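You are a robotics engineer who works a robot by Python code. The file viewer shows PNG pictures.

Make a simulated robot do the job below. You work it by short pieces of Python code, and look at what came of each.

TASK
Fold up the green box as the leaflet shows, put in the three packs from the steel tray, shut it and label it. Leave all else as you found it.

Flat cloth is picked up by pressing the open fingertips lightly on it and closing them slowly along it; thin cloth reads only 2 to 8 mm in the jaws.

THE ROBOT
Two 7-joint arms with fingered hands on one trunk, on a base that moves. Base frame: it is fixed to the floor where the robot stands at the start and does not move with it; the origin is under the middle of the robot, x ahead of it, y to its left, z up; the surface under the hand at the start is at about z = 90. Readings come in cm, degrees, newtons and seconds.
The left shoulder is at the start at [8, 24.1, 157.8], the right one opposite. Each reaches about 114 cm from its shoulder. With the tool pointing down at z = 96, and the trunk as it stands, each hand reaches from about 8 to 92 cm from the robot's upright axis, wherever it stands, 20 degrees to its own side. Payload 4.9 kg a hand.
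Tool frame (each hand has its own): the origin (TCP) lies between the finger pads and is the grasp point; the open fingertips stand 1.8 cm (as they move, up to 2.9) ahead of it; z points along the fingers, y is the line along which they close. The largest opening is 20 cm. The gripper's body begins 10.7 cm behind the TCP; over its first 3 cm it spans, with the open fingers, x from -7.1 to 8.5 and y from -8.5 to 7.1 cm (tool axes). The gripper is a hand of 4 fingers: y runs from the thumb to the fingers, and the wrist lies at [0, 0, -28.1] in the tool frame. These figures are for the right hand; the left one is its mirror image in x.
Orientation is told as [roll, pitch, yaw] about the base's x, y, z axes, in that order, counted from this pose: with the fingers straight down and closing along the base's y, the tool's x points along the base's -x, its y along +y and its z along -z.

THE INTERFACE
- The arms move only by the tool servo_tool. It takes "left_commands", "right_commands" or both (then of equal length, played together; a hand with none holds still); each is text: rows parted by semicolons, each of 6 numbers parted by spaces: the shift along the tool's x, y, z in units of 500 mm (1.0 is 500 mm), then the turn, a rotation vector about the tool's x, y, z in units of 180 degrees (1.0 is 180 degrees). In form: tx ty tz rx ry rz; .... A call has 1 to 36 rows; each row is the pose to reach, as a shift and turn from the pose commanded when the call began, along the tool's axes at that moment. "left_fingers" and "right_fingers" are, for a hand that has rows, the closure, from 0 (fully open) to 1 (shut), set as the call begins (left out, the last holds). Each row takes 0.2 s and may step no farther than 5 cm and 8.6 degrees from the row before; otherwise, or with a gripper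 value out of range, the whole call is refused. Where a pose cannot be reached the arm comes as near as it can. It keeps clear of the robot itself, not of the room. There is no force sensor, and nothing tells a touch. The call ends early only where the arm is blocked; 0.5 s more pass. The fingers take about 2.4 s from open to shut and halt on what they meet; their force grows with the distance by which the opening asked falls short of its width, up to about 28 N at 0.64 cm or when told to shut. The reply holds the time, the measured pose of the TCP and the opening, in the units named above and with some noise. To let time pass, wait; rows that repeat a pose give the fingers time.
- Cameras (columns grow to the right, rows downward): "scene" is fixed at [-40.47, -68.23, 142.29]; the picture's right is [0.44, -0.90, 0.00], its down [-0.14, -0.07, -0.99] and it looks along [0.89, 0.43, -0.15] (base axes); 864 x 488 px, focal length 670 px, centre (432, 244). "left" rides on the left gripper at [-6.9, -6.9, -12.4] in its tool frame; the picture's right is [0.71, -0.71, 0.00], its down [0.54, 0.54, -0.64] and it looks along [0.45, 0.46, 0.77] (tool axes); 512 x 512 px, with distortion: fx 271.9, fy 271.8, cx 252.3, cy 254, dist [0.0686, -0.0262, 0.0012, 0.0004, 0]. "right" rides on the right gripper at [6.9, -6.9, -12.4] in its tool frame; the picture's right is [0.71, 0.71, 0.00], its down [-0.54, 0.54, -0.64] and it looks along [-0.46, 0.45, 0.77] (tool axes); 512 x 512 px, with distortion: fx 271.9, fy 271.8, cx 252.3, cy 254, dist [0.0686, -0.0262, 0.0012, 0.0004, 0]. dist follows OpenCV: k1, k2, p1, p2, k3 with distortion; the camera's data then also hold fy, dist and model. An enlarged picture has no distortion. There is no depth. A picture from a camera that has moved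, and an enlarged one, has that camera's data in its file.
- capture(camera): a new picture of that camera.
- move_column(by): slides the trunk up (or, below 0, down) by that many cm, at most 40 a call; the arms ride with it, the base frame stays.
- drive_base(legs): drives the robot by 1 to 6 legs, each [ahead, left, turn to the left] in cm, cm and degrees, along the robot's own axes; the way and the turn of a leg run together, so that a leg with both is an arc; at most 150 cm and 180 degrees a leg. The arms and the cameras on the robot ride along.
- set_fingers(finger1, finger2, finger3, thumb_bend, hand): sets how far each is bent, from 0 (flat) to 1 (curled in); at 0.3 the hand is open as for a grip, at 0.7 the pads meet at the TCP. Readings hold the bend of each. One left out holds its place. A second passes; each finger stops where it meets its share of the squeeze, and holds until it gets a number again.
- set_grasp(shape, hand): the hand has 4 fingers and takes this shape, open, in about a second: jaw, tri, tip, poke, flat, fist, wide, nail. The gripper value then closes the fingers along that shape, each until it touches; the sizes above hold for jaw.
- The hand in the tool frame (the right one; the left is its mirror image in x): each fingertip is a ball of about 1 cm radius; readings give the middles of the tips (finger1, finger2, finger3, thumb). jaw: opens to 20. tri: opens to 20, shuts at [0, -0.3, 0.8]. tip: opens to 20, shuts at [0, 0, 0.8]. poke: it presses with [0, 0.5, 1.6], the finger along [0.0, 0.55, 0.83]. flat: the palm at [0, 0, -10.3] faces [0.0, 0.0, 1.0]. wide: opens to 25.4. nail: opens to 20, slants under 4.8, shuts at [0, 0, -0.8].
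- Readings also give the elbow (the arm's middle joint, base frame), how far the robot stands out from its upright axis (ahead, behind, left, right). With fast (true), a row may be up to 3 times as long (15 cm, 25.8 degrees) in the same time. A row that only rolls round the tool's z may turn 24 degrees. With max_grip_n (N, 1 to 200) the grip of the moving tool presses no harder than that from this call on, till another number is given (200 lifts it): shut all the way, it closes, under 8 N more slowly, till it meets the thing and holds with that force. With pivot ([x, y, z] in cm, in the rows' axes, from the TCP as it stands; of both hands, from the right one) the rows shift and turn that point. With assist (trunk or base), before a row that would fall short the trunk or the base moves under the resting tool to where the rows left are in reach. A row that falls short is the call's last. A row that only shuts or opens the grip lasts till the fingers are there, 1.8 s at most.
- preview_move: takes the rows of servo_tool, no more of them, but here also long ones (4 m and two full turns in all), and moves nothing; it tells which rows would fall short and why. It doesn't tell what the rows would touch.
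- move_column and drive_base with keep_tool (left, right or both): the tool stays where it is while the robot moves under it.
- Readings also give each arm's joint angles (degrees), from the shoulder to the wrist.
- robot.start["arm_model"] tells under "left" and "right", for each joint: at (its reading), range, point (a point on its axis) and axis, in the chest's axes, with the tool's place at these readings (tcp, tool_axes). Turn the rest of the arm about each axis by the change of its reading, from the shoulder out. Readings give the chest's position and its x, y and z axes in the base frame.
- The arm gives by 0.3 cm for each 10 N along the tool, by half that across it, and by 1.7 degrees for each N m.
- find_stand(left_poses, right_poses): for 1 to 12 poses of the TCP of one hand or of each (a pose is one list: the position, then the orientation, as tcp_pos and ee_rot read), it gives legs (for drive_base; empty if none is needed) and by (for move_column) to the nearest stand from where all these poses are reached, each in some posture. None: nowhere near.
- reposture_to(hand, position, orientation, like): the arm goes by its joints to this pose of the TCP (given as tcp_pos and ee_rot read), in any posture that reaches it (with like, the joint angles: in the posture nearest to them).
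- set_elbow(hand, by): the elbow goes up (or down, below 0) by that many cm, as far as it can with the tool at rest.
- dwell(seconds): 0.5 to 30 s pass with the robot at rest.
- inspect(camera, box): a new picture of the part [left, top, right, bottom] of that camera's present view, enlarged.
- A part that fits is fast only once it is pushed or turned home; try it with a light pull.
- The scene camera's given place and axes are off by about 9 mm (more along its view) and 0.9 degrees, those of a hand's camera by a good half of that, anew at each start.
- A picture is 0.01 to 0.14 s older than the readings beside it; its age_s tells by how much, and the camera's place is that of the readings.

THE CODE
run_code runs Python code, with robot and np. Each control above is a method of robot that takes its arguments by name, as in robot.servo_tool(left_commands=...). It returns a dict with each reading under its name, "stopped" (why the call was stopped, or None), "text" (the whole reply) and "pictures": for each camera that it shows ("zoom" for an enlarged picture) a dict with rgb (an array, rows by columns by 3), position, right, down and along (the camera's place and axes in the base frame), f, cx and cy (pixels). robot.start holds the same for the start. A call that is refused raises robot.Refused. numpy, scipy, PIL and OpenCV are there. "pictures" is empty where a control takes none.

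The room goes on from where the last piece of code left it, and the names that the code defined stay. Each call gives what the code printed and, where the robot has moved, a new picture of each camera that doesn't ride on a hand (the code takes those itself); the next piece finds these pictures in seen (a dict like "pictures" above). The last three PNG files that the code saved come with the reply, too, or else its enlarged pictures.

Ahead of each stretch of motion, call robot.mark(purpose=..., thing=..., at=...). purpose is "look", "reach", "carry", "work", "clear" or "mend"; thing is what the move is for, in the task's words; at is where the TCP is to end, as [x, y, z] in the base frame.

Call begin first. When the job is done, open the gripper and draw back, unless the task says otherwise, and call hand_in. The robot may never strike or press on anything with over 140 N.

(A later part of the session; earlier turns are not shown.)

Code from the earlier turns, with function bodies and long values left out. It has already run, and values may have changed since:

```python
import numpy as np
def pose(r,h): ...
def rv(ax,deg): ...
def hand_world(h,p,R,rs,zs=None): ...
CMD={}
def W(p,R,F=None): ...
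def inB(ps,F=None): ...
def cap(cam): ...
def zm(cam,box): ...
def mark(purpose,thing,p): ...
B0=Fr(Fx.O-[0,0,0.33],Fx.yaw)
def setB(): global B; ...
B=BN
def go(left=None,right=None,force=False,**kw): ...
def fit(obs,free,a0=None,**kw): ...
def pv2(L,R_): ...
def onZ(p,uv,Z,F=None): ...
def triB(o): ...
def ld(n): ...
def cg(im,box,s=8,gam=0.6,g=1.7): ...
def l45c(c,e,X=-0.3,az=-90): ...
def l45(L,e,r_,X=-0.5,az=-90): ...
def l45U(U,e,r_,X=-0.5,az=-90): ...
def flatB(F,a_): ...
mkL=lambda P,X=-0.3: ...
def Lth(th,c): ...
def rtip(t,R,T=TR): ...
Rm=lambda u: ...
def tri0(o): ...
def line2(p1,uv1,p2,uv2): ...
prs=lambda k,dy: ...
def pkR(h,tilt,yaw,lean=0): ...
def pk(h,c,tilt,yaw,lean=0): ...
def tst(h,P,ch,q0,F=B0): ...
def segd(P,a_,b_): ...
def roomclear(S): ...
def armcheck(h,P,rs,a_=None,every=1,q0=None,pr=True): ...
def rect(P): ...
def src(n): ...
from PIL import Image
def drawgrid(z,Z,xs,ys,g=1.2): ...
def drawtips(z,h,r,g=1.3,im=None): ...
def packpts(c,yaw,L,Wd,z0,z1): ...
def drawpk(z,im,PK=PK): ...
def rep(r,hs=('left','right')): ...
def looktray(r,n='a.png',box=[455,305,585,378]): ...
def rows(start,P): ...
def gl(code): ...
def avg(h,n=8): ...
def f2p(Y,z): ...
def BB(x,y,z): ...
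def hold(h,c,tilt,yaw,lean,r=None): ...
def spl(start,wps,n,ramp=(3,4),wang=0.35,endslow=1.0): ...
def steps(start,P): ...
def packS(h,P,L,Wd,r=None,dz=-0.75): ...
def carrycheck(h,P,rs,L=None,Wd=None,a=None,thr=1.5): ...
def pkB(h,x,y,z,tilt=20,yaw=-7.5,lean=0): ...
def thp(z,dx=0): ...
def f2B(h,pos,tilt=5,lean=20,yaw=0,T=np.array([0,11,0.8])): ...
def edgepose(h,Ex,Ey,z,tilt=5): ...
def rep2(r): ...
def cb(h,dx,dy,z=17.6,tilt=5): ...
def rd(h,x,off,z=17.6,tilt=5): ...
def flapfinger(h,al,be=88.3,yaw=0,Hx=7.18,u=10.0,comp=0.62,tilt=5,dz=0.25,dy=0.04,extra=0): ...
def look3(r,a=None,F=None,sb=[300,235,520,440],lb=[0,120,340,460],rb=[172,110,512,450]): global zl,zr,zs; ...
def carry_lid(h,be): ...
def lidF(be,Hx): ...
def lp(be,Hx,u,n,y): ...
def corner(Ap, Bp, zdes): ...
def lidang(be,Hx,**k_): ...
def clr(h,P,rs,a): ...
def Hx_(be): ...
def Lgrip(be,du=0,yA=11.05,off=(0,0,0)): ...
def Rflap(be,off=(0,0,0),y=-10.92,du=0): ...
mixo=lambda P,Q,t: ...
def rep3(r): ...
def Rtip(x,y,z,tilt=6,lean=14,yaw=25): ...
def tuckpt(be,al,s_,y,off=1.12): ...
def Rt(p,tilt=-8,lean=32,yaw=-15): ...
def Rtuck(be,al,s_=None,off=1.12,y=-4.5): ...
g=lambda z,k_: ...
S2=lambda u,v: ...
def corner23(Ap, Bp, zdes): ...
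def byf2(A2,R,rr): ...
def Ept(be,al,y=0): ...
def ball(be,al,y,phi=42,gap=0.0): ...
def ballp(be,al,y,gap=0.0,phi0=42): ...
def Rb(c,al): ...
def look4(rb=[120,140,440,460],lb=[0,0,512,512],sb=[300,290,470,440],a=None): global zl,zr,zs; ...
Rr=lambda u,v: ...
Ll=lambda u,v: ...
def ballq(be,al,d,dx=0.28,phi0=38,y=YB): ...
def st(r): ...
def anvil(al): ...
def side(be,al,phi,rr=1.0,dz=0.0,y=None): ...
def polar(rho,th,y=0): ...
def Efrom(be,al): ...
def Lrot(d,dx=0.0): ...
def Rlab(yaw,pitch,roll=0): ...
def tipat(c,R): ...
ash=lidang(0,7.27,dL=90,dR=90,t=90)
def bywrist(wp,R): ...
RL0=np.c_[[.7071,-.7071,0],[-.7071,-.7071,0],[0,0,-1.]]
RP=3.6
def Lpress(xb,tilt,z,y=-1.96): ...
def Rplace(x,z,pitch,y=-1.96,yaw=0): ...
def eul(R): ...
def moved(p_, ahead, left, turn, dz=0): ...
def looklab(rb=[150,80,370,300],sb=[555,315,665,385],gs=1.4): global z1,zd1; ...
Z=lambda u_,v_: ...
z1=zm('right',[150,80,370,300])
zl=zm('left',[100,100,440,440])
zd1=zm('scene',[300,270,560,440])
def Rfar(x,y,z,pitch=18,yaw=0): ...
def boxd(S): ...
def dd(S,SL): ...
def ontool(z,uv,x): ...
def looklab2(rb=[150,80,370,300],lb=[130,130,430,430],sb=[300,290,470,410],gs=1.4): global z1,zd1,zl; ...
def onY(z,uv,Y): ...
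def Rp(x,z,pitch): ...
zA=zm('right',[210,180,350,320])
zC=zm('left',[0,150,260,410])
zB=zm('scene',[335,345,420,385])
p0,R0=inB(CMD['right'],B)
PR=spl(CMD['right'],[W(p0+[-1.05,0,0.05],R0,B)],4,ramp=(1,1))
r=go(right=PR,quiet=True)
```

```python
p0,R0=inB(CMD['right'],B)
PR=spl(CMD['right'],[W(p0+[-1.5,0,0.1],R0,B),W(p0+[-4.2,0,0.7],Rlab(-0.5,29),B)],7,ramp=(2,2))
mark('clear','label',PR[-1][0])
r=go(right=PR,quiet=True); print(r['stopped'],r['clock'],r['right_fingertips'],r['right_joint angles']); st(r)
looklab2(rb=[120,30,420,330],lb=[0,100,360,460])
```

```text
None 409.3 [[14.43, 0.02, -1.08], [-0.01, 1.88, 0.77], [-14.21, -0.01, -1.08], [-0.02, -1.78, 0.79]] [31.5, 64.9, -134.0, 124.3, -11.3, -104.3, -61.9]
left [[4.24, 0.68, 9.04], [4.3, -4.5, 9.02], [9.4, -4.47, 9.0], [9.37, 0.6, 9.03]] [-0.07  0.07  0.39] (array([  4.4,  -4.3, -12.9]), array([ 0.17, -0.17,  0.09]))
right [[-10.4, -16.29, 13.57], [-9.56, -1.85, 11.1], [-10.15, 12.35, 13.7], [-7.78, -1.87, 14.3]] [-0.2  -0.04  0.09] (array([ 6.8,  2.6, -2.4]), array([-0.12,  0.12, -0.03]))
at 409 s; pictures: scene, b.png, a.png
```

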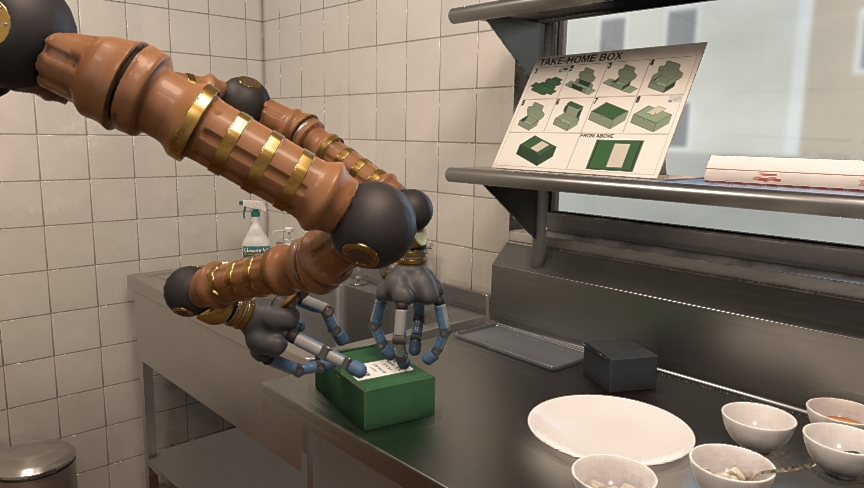

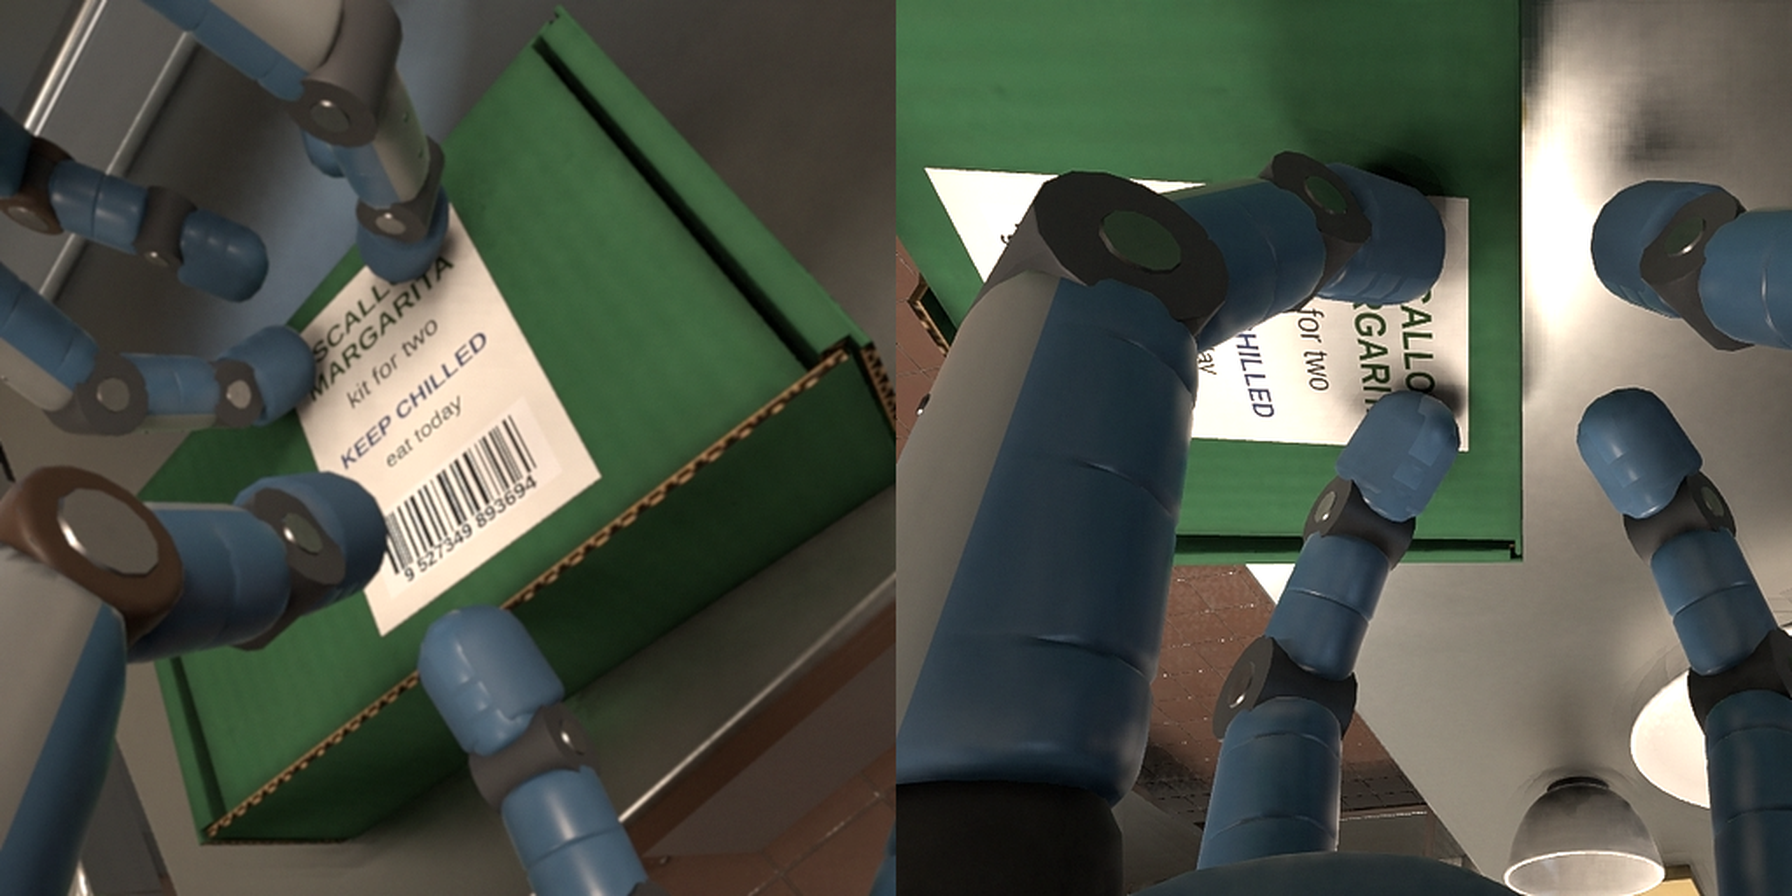

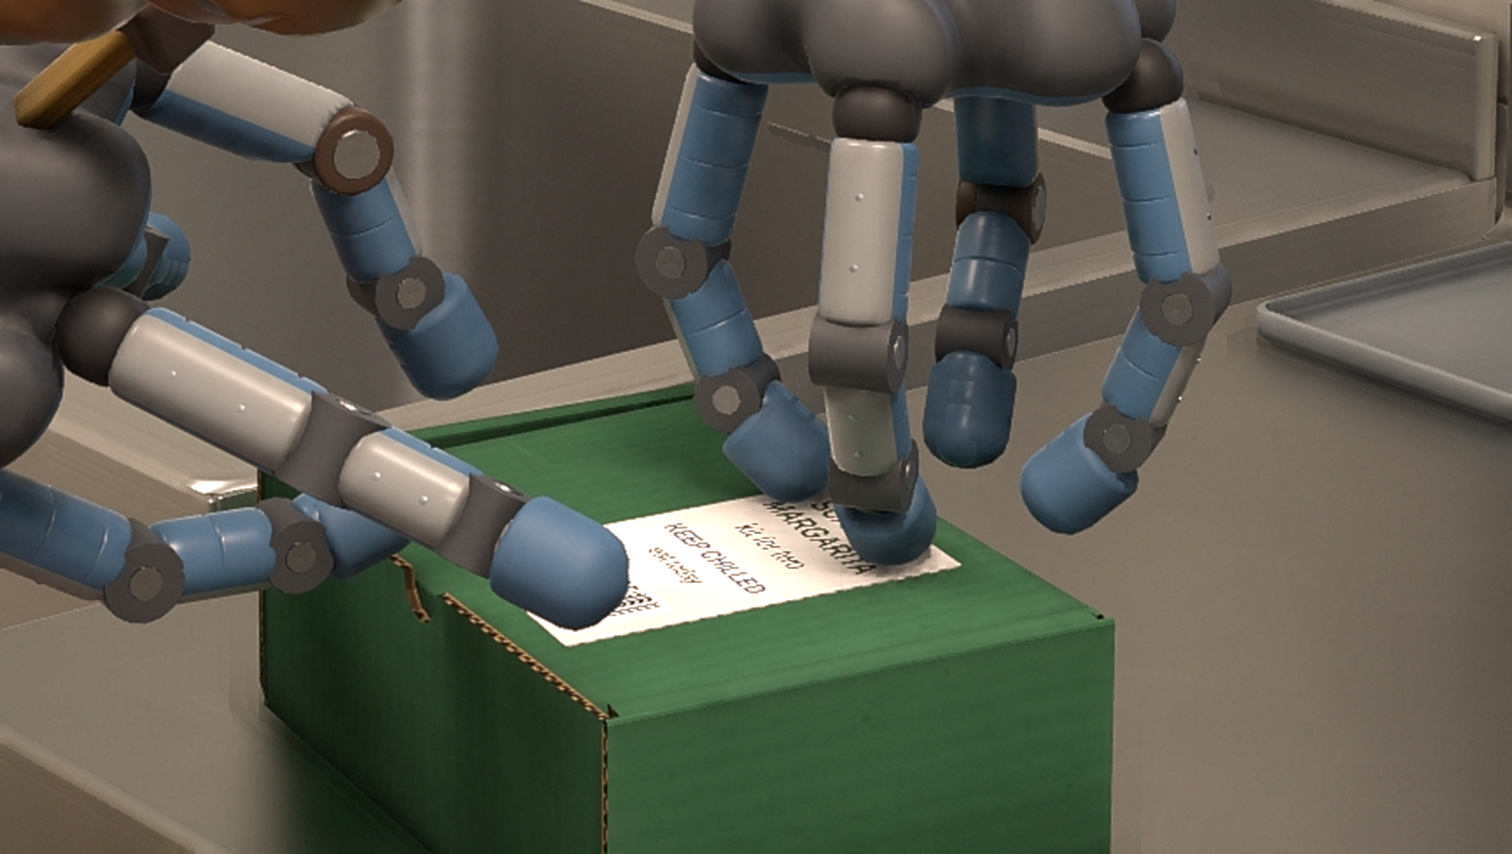

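```python
obs=[(zd1,Z(606,715),'front',-14.5,-11,0),(zd1,Z(1103,618),'back',14.3,-11,0),(zd1,Z(269,702),'front',-7.22,11,0),(zl,Ll(1518,554),'back',14.3,-11,0),(z1,Rr(210,835),'front',-14.5,11,0),(z1,Rr(848,352),'front',-14.5,-11,0),(z1,Rr(556,16),'back',14.3,-11,0)]
F,a1=fit(obs,[],ash,store=True); setB()
print('NR',triB([(z1,Rr(602,477)),(zd1,Z(569,645))]),'NL',triB([(z1,Rr(381,636)),(zl,Ll(925,167))]),'FR',triB([(zl,Ll(1468,451)),(zd1,Z(961,564))]),'FL',onZ(zl,Ll(1468,199),7.5).round(2))
def Lp2(x,z,tilt,front,y=-2.0):
    R=rv([0,1,0],tilt)@RL0; mid=R@np.array([-RP/2,RP/2,0.8]) if front else R@np.array([RP/2,-RP/2,0.8]); return W(np.array([x,y,z])-mid,R,B)
pl,Rl=inB(CMD['left'],B)
LA,LB_=Lp2(0.85,8.47,3,False),Lp2(-4.2,8.22,-7,True)
PL=[CMD['left']]*1+spl(CMD['left'],[W(pl+[-0.3,0,1.6],Rl,B),Lp2(3.5,10.9,2,False),Lp2(1.0,10.0,3,False),LA],14,ramp=(2,4))+[LA]*3+spl(LA,[LB_],5,ramp=(1,1))+[LB_]*4
p0,R0=inB(CMD['right'],B); RR=W(np.array([-17,-20,15.]),Rlab(-5,40),B)
PR=spl(CMD['right'],[W(p0+[-4,-3,1.0],Rlab(-1.5,33),B),RR],13,ramp=(2,4)); PR+=[PR[-1]]*(len(PL)-len(PR))
print(steps(CMD['left'],PL),steps(CMD['right'],PR))
for i in range(0,len(PL),2):
    S=hand_world('right',*PR[i],[14.4,1.9,14.4,1.9]); print(i,B.b(PL[i][0]+np.array([[0,RP,.8],[RP,0,.8]])@PL[i][1].T).round(2).tolist(),dd(S,hand_world('left',*PL[i],RP)),boxd(S))
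armcheck('right',PR[:13],[14.4,1.9,14.4,1.9],None,every=4); print(pv2(PL,PR))
```

```text
pose [-1.68 -3.59  0.02 -5.62 -0.03 -0.11] {} res mm [0.5 1.6 0.9 2.1 1.9 2.3 1.9]
NR (array([-5.53, -5.5 ,  7.25]), ([0.08, 0.08],)) NL (array([-5.17,  2.21,  7.41]), ([0.13, 0.13],)) FR (array([ 5.68, -6.04,  7.59]), ([0.02, 0.02],)) FL [6.04 1.59 7.5 ]
[1.3 2.5] [2.2 1.7]
0 [[4.48, -4.42, 8.62], [9.57, -4.41, 8.62]] 8.5 3.2
2 [[4.35, -4.42, 9.71], [9.44, -4.41, 9.71]] 10.2 5.7
4 [[3.25, -4.45, 11.07], [8.34, -4.44, 11.02]] 11.1 7.8
6 [[1.08, -4.5, 11.32], [6.17, -4.5, 11.21]] 10.8 8.8
8 [[-1.53, -4.55, 11.08], [3.56, -4.55, 10.91]] 9.5 9.2
10 [[-3.76, -4.55, 10.61], [1.32, -4.55, 10.36]] 7.0 9.2
12 [[-4.25, -4.55, 9.43], [0.83, -4.55, 9.17]] 6.1 9.2
14 [[-4.23, -4.55, 8.74], [0.85, -4.55, 8.47]] 6.1 9.2
16 [[-4.23, -4.55, 8.74], [0.85, -4.55, 8.47]] 6.1 9.2
18 [[-4.23, -4.55, 8.67], [0.85, -4.55, 8.52]] 6.0 9.2
20 [[-4.22, -4.55, 8.41], [0.86, -4.55, 8.7]] 5.6 9.2
22 [[-4.2, -4.55, 8.22], [0.85, -4.55, 8.84]] 5.3 9.2
24 [[-4.2, -4.55, 8.22], [0.85, -4.55, 8.84]] 5.3 9.2
26 [[-4.2, -4.55, 8.22], [0.85, -4.55, 8.84]] 5.3 9.2
r 0 [-11.  -5.  13.] [  32.   66. -134.  124.  -10. -104.  -61.] 0.0 el [-25. -39.  42.] {} 
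r 4 [-17.  -9.  14.] [  44.   62. -137.  134.  -13. -106.  -68.] 0.0 el [-30. -46.  39.] {} 
r 8 [-20. -17.  15.] [  55.   68. -144.  141.  -13. -101.  -67.] 0.0 el [-34. -53.  43.] {} 
r 12 [-21. -22.  15.] [  63.   72. -146.  143.  -14.  -95.  -68.] 0.0 el [-39. -57.  46.] {} 
every row is in reach
at 409 s; pictures: scene
```

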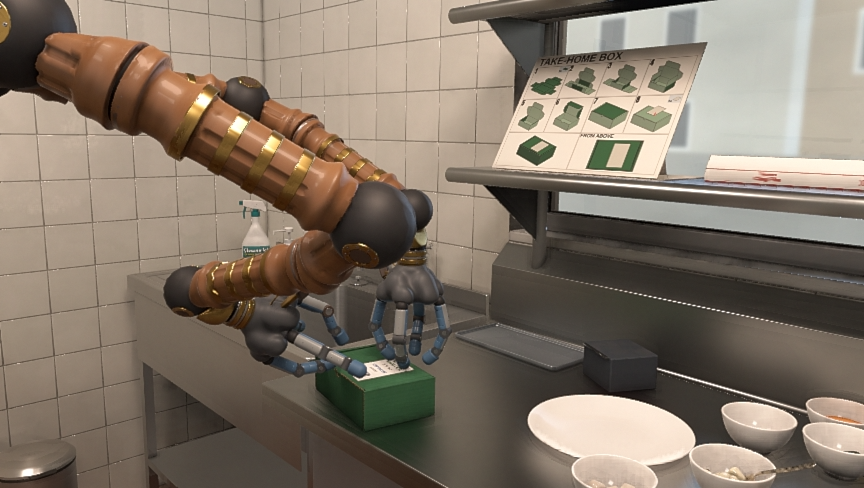

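```python
LA,LB_=Lp2(0.85,8.47,3,False,-1.9),Lp2(-4.2,8.22,-7,True,-1.9)
PL=[CMD['left']]+spl(CMD['left'],[W(pl+[-0.3,0,1.6],Rl,B),Lp2(3.5,10.9,2,False),Lp2(1.0,10.0,3,False,-1.9),LA],14,ramp=(2,4))+[LA]*2
PR=PR[:len(PL)]
mark('work','label on the lid',LA[0])
r=go(left=PL,right=PR,quiet=True); print(r['stopped'],r['clock']); st(r)
looklab2(rb=[0,60,360,420],lb=[60,60,460,460],sb=[300,310,470,430])
```

```text
None 413.0
left [[-4.25, 0.83, 9.2], [-4.23, -4.37, 9.08], [0.82, -4.2, 8.85], [0.88, 0.78, 8.99]] [0.03 0.16 0.43] (array([ -1.2, -10.7, -14.5]), array([-0.21,  0.31, -0.02]))
right [[-19.2, -34.39, 15.72], [-17.77, -20.02, 13.11], [-16.8, -5.85, 15.75], [-15.41, -20.26, 15.96]] [-0.16 -0.08  0.05] (array([6.9, 5.4, 0. ]), array([ 0.01,  0.12, -0.13]))
at 413 s; pictures: scene, b.png, a.png
```

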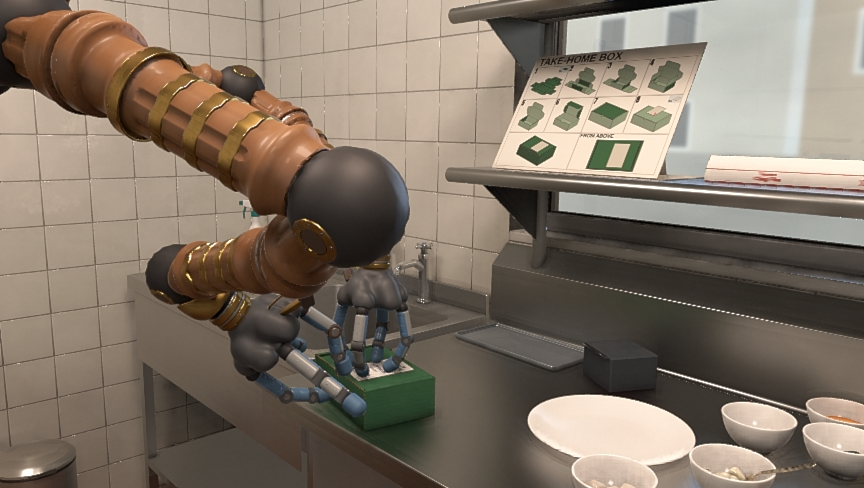

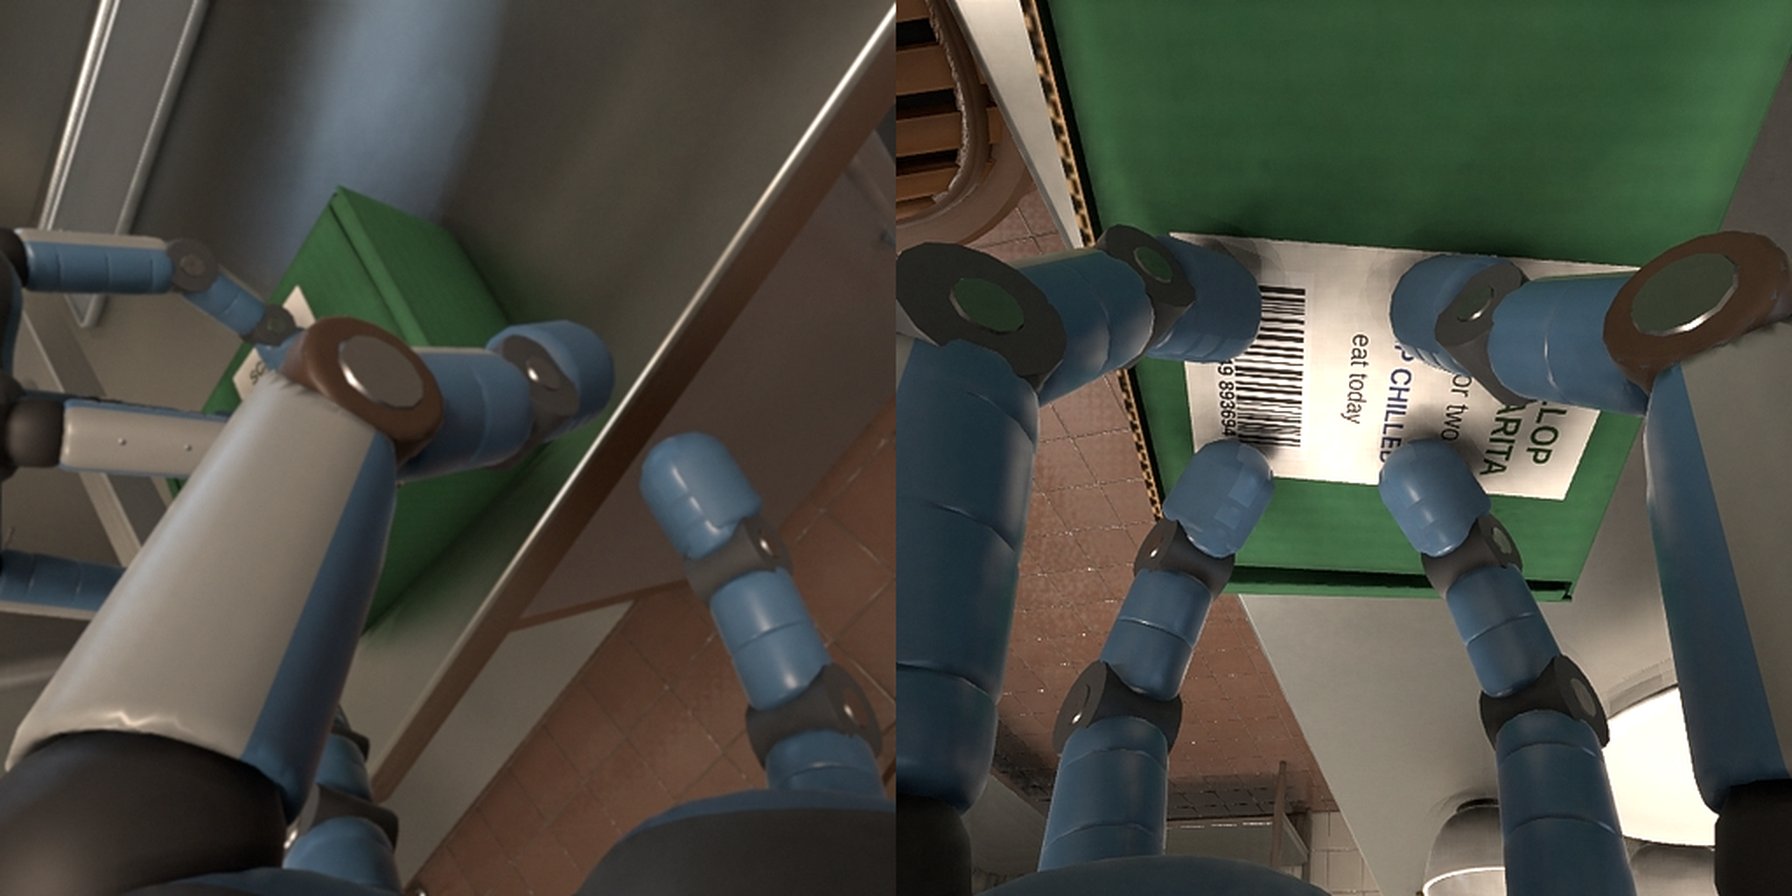

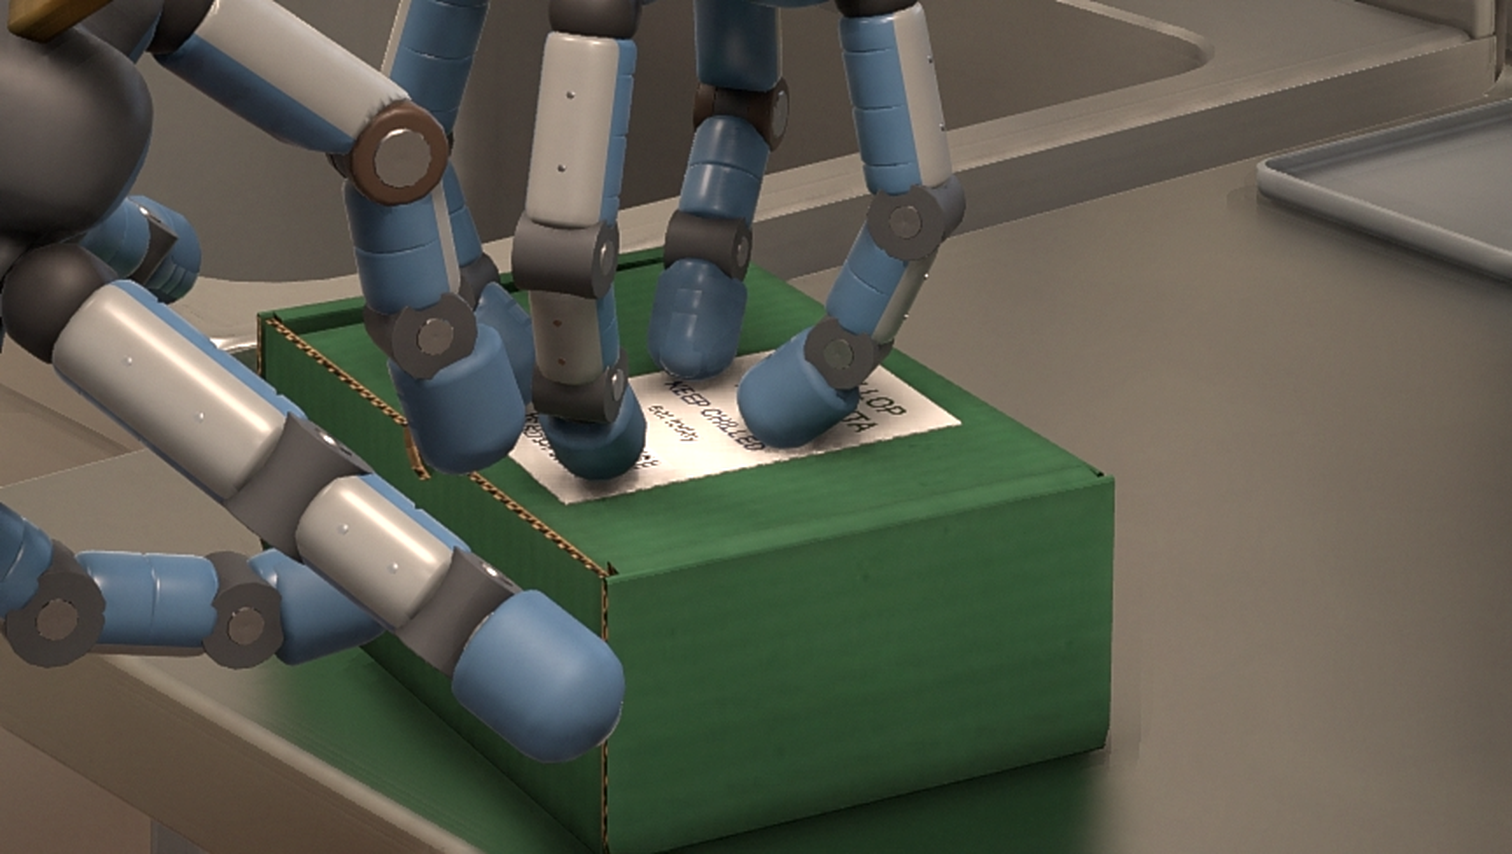

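```python
LB_=Lp2(-4.2,8.35,-8,True,-1.9)
PL=spl(CMD['left'],[LB_],5,ramp=(1,2))+[LB_]*3
mark('work','label on the lid',LB_[0])
r=go(left=PL,quiet=True); print(r['stopped'],r['clock']); st(r)
looklab2(rb=[0,60,360,420],lb=[60,60,460,460],sb=[300,310,470,430])
```

```text
None 414.7
left [[-4.15, 0.53, 8.74], [-4.26, -4.45, 8.68], [0.76, -4.5, 9.37], [0.74, 0.58, 9.44]] [-0.09 -0.07  0.34] (array([  4.2,   4.9, -11.2]), array([ 0.01, -0.13, -0.05]))
right [[-19.19, -34.4, 15.74], [-17.76, -20.03, 13.13], [-16.78, -5.86, 15.77], [-15.36, -20.24, 15.9]] [-0.15 -0.09  0.07] (array([ 6.1,  6.6, -1.2]), array([ 0.01,  0.12, -0.13]))
at 415 s; pictures: scene, b.png, a.png
```

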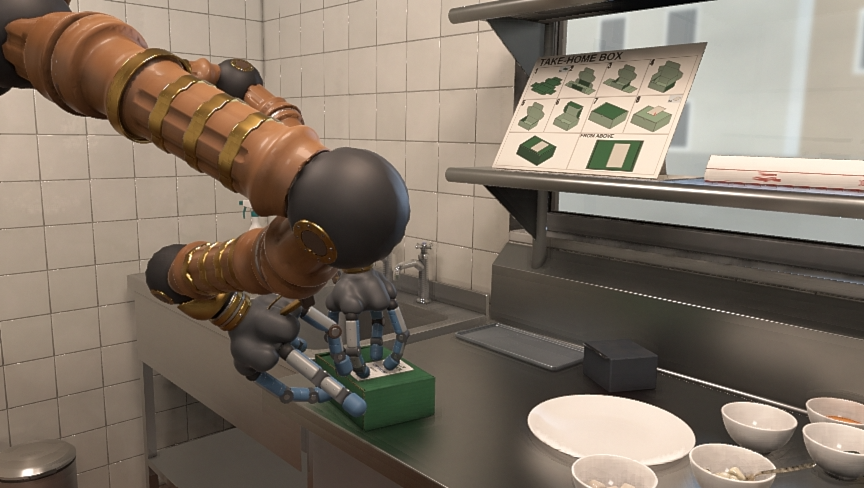

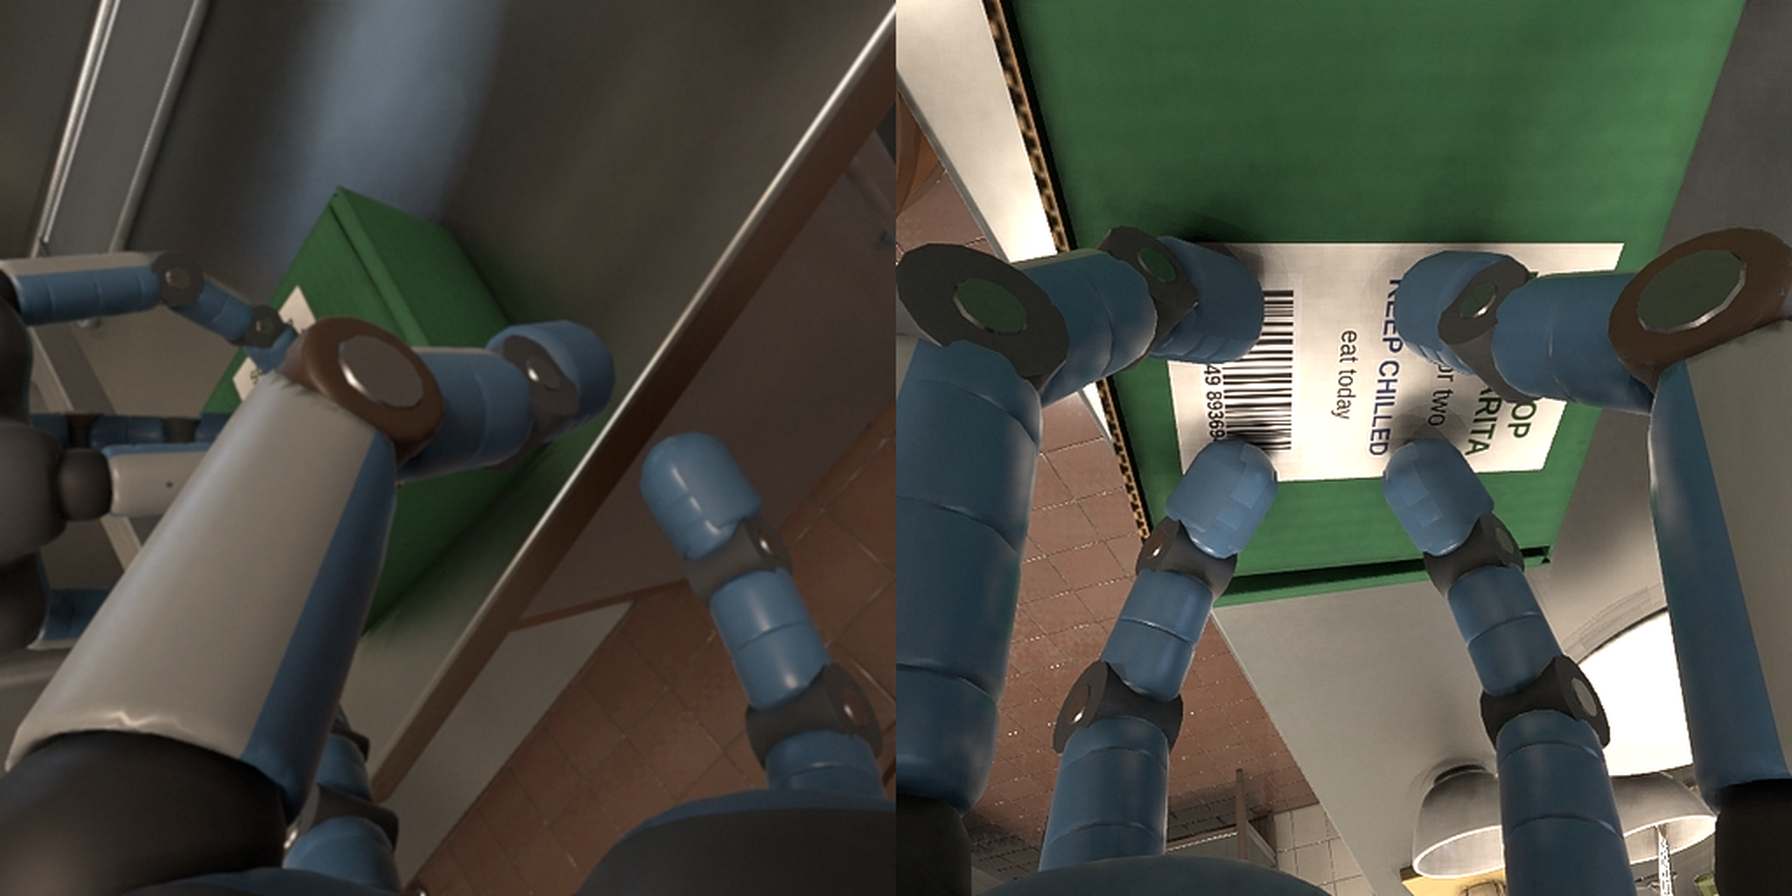

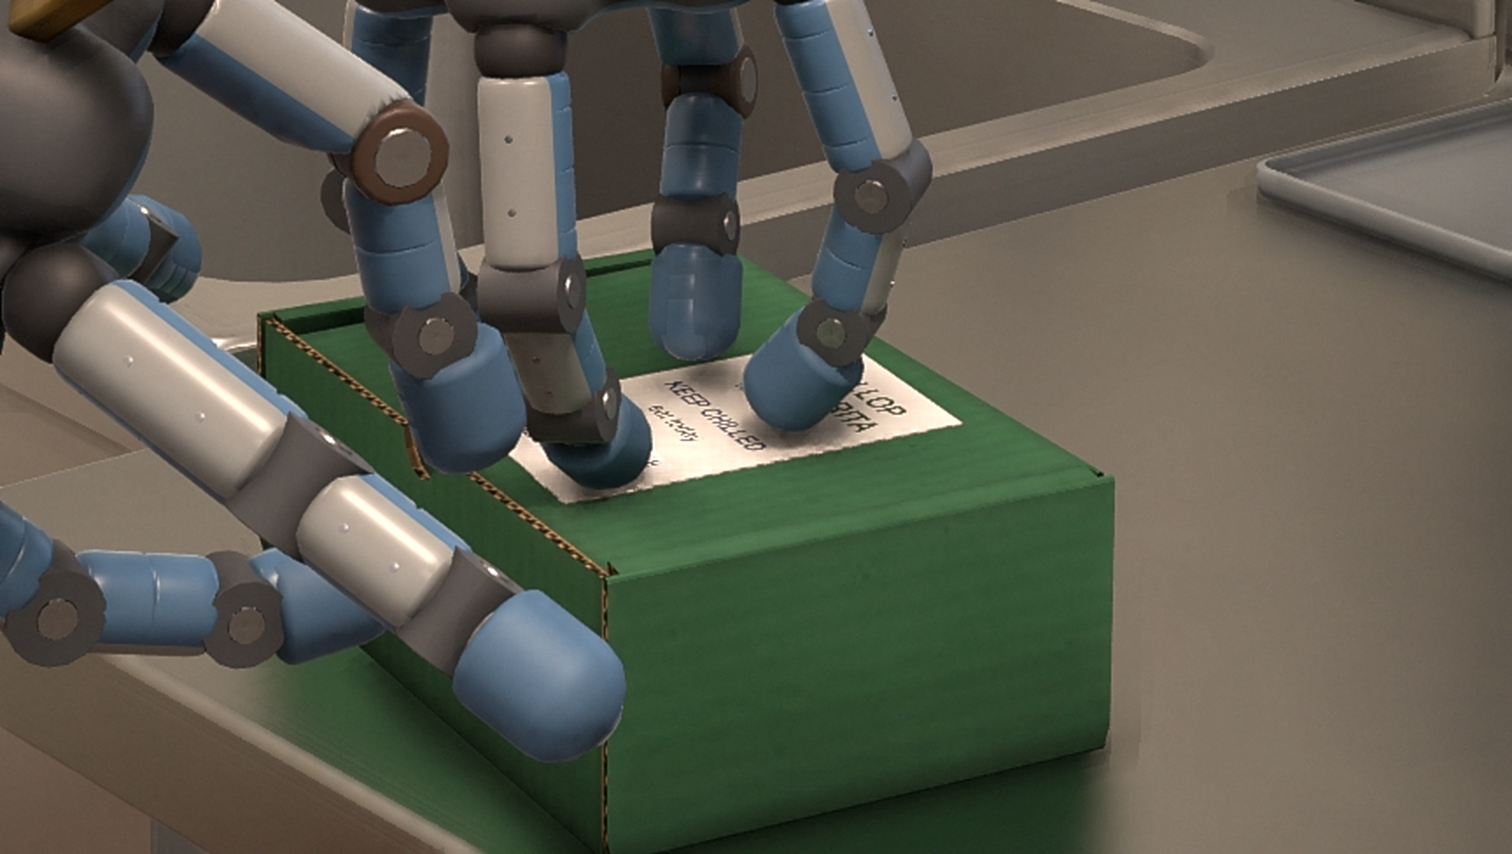

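```python
def Lc(x,z,y): R=rv([0,1,0],-1.6)@RL0; return W(np.array([x,y,z])-0.8*R[:,2],R,B)
pl,Rl=inB(CMD['left'],B)
D=[(-3.5,8.2,-1.75),(0.25,8.35,-1.93),(4.0,8.47,-2.1)]
up0=W(pl+[0,0,1.6],Rl,B)
PL0=spl(CMD['left'],[up0],2,ramp=(0,0))
PL=spl(up0,[Lc(-3.3,9.8,-1.78),Lc(*D[0])],7,ramp=(0,3))+[Lc(*D[0])]*2
for a_,b_ in zip(D[:-1],D[1:]):
    PL+=spl(Lc(*a_),[Lc(a_[0]+0.15,a_[1]+1.1,a_[2]),Lc((a_[0]+b_[0])/2,b_[1]+1.7,(a_[2]+b_[2])/2),Lc(b_[0]-0.15,b_[1]+1.1,b_[2]),Lc(*b_)],9,ramp=(1,3))+[Lc(*b_)]*2
print(len(PL),steps(up0,PL)); print(np.round([B.b(p_[0]+0.8*p_[1][:,2])[[0,2]] for p_ in PL],2).tolist())
print(min(dd(hand_world('right',*CMD['right'],[14.4,1.9,14.4,1.9]),hand_world('left',*p_,2.0)) for p_ in PL))
mark('work','label on the lid',PL[-1][0])
r=go(left=PL0,quiet=True)
r=go(left=PL,lf=0.9,quiet=True); print(r['stopped'],r['clock']); st(r)
looklab2(rb=[0,60,360,420],lb=[60,60,460,460],sb=[300,310,470,430])
```

```text
31 [1. 2.]
[[-2.29, 10.29], [-2.83, 10.18], [-3.24, 9.89], [-3.44, 9.34], [-3.49, 8.8], [-3.5, 8.4], [-3.5, 8.2], [-3.5, 8.2], [-3.5, 8.2], [-3.49, 8.65], [-3.27, 9.42], [-2.6, 9.88], [-1.66, 10.05], [-0.69, 9.96], [0.02, 9.57], [0.23, 9.03], [0.25, 8.58], [0.25, 8.35], [0.25, 8.35], [0.25, 8.35], [0.25, 8.8], [0.48, 9.57], [1.15, 10.01], [2.1, 10.17], [3.06, 10.08], [3.77, 9.69], [3.98, 9.14], [4.0, 8.7], [4.0, 8.47], [4.0, 8.47], [4.0, 8.47]]
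4.6
None 421.8
left [[2.63, -0.87, 9.02], [2.64, -3.68, 8.86], [5.39, -3.67, 9.09], [5.41, -0.85, 9.1]] [ 0.02 -0.09  0.56] (array([ -1.9,   6.1, -18.6]), array([-0.08,  0.14, -0.02]))
right [[-19.22, -34.38, 15.73], [-17.79, -20.0, 13.12], [-16.81, -5.84, 15.76], [-15.39, -20.22, 15.89]] [-0.18 -0.07  0.06] (array([ 7.6,  4.7, -0.2]), array([ 0.01,  0.12, -0.13]))
at 422 s; pictures: scene, b.png, a.png
```

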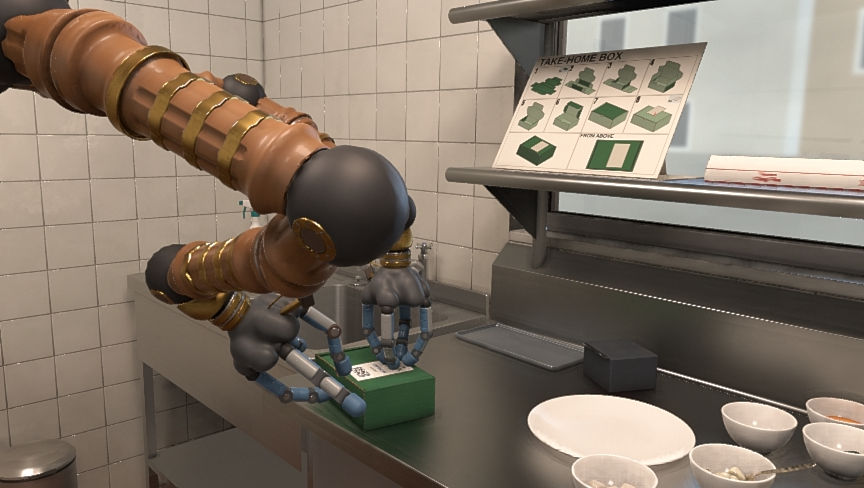

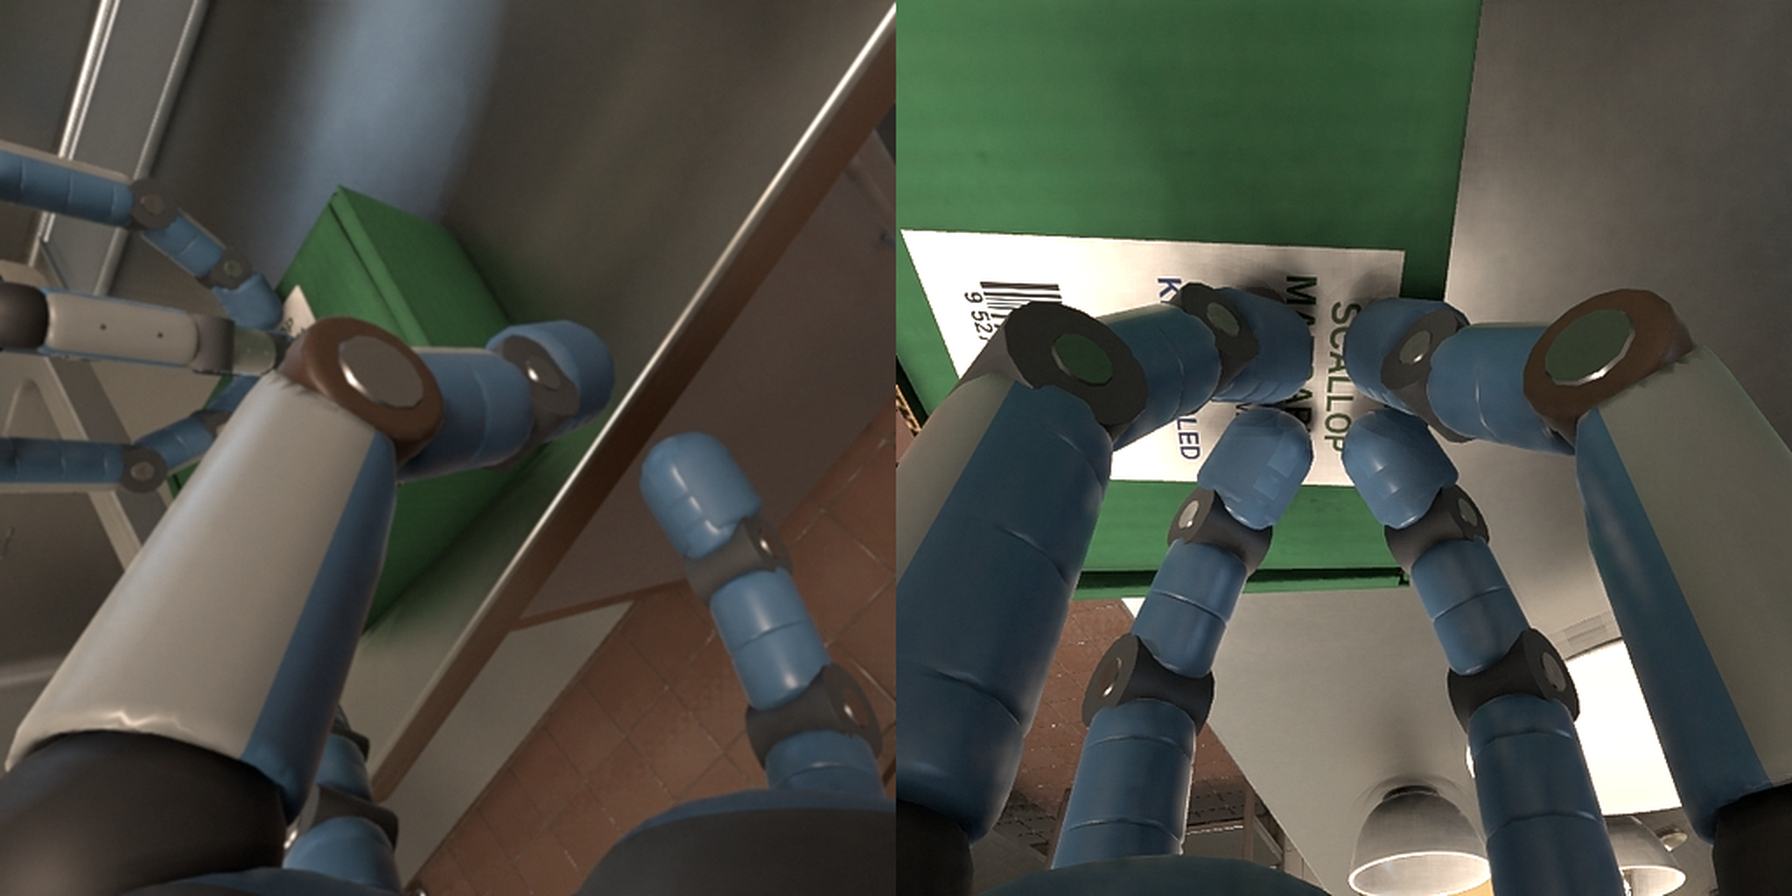

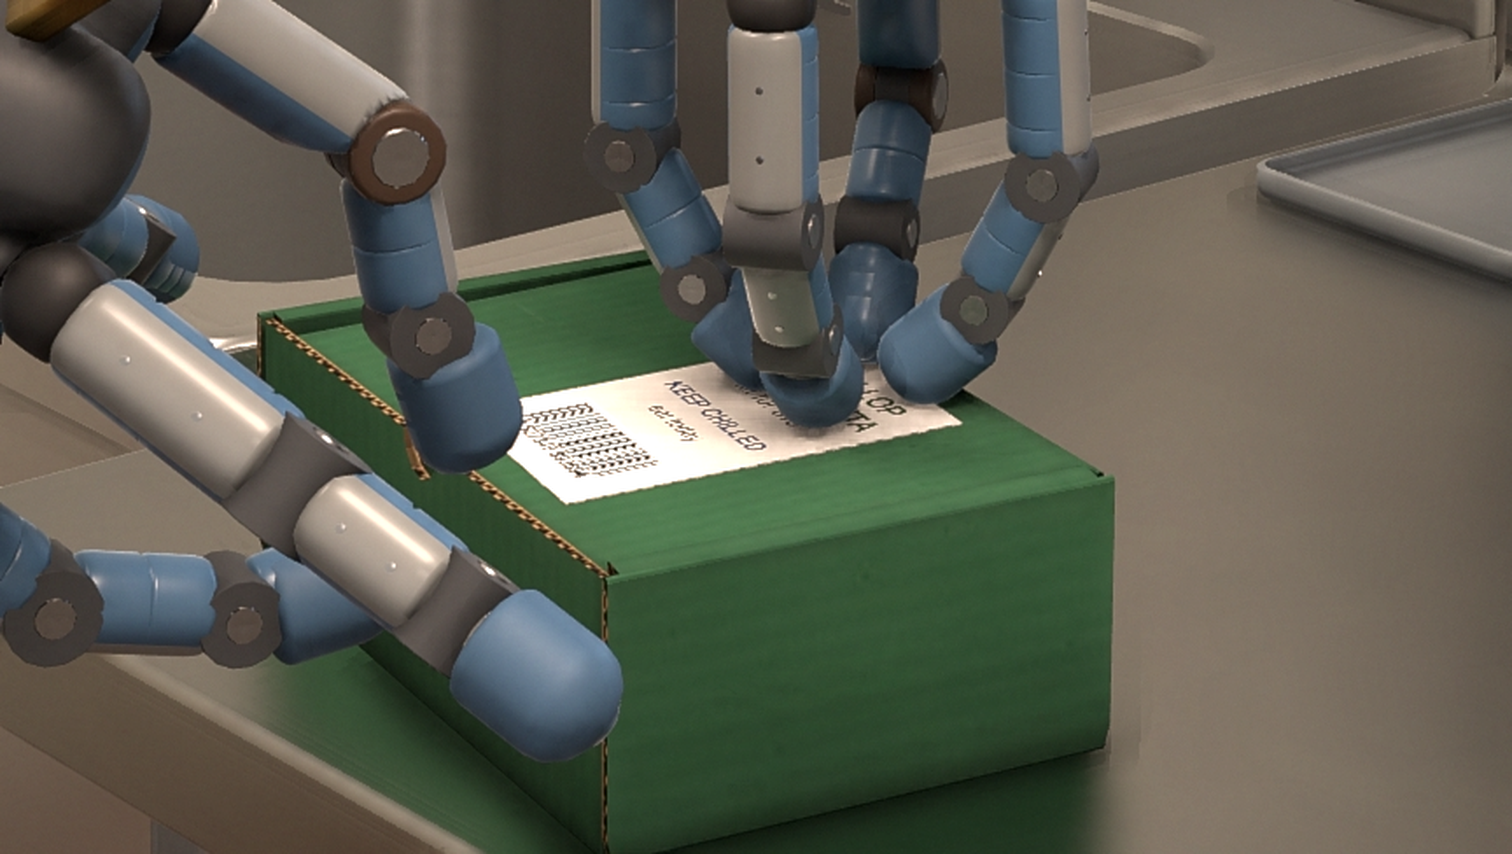

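```python
pl,Rl=inB(CMD['left'],B)
up=W(pl+[0,0.2,3.0],Rl,B); LE=W(np.array([-1,17,25.]),rv([0,1,0],4)@RL0,B)
PL0=spl(CMD['left'],[up],3,ramp=(1,0)); PL=spl(up,[W(pl+[-1,4,9],Rl,B),LE],13,ramp=(0,4))
print(steps(up,PL),min(dd(hand_world('right',*CMD['right'],[14.4,11,14.4,11]),hand_world('left',*p_,min(11,2+0.84*(i+1)))) for i,p_ in enumerate(PL)),boxd(hand_world('right',*CMD['right'],[14.4,11,14.4,11])))
S=hand_world('right',*CMD['right'],[14.4,11,14.4,11]); print((B0.b(S[:,:3])[:,2]-S[:,3]).min().round(1))
mark('clear','green box',LE[0])
r=go(left=PL0,quiet=True)
r=go(left=PL,right=[CMD['right']]*len(PL),lf=0.0,rf=0.0,quiet=True); print(r['stopped'],r['clock'],r['left_gripper_width'],r['right_gripper_width']); st(r)
z1=zm('right',[0,60,360,420]); zl=zm('left',[130,110,400,380]); zd1=zm('scene',[300,325,460,435])
Image.fromarray(np.hstack([g(z1,1.4),g(zl,1.2)])).resize((1792,896),Image.LANCZOS).save('b.png'); Image.fromarray(g(zd1,1.4)).resize((1512,854),Image.LANCZOS).save('a.png')
sc_=cap('scene'); Image.fromarray(np.vstack([g(robot.start['pictures']['scene'],1.2),g(sc_,1.2)])).resize((1296,1464),Image.LANCZOS).save('c.png')
```

```text
[2.3 0.7] 11.9 9.2
4.9
None 425.8 20.0 20.02
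left [[-9.17, 24.88, 25.02], [-9.11, 9.42, 25.08], [6.45, 9.43, 24.11], [6.45, 24.94, 23.88]] [-0.28  0.17  0.3 ] (array([ 19.3, -11.1, -10.5]), array([ 0.16,  0.11, -0.05]))
right [[-19.22, -34.34, 15.79], [-23.49, -19.53, 6.0], [-16.76, -5.8, 15.72], [-9.45, -20.53, 22.93]] [-0.15 -0.04  0.07] (array([ 6.1,  2.7, -1.1]), array([ 0.13,  0.11, -0.07]))
at 426 s; pictures: scene, b.png, a.png, c.png
```

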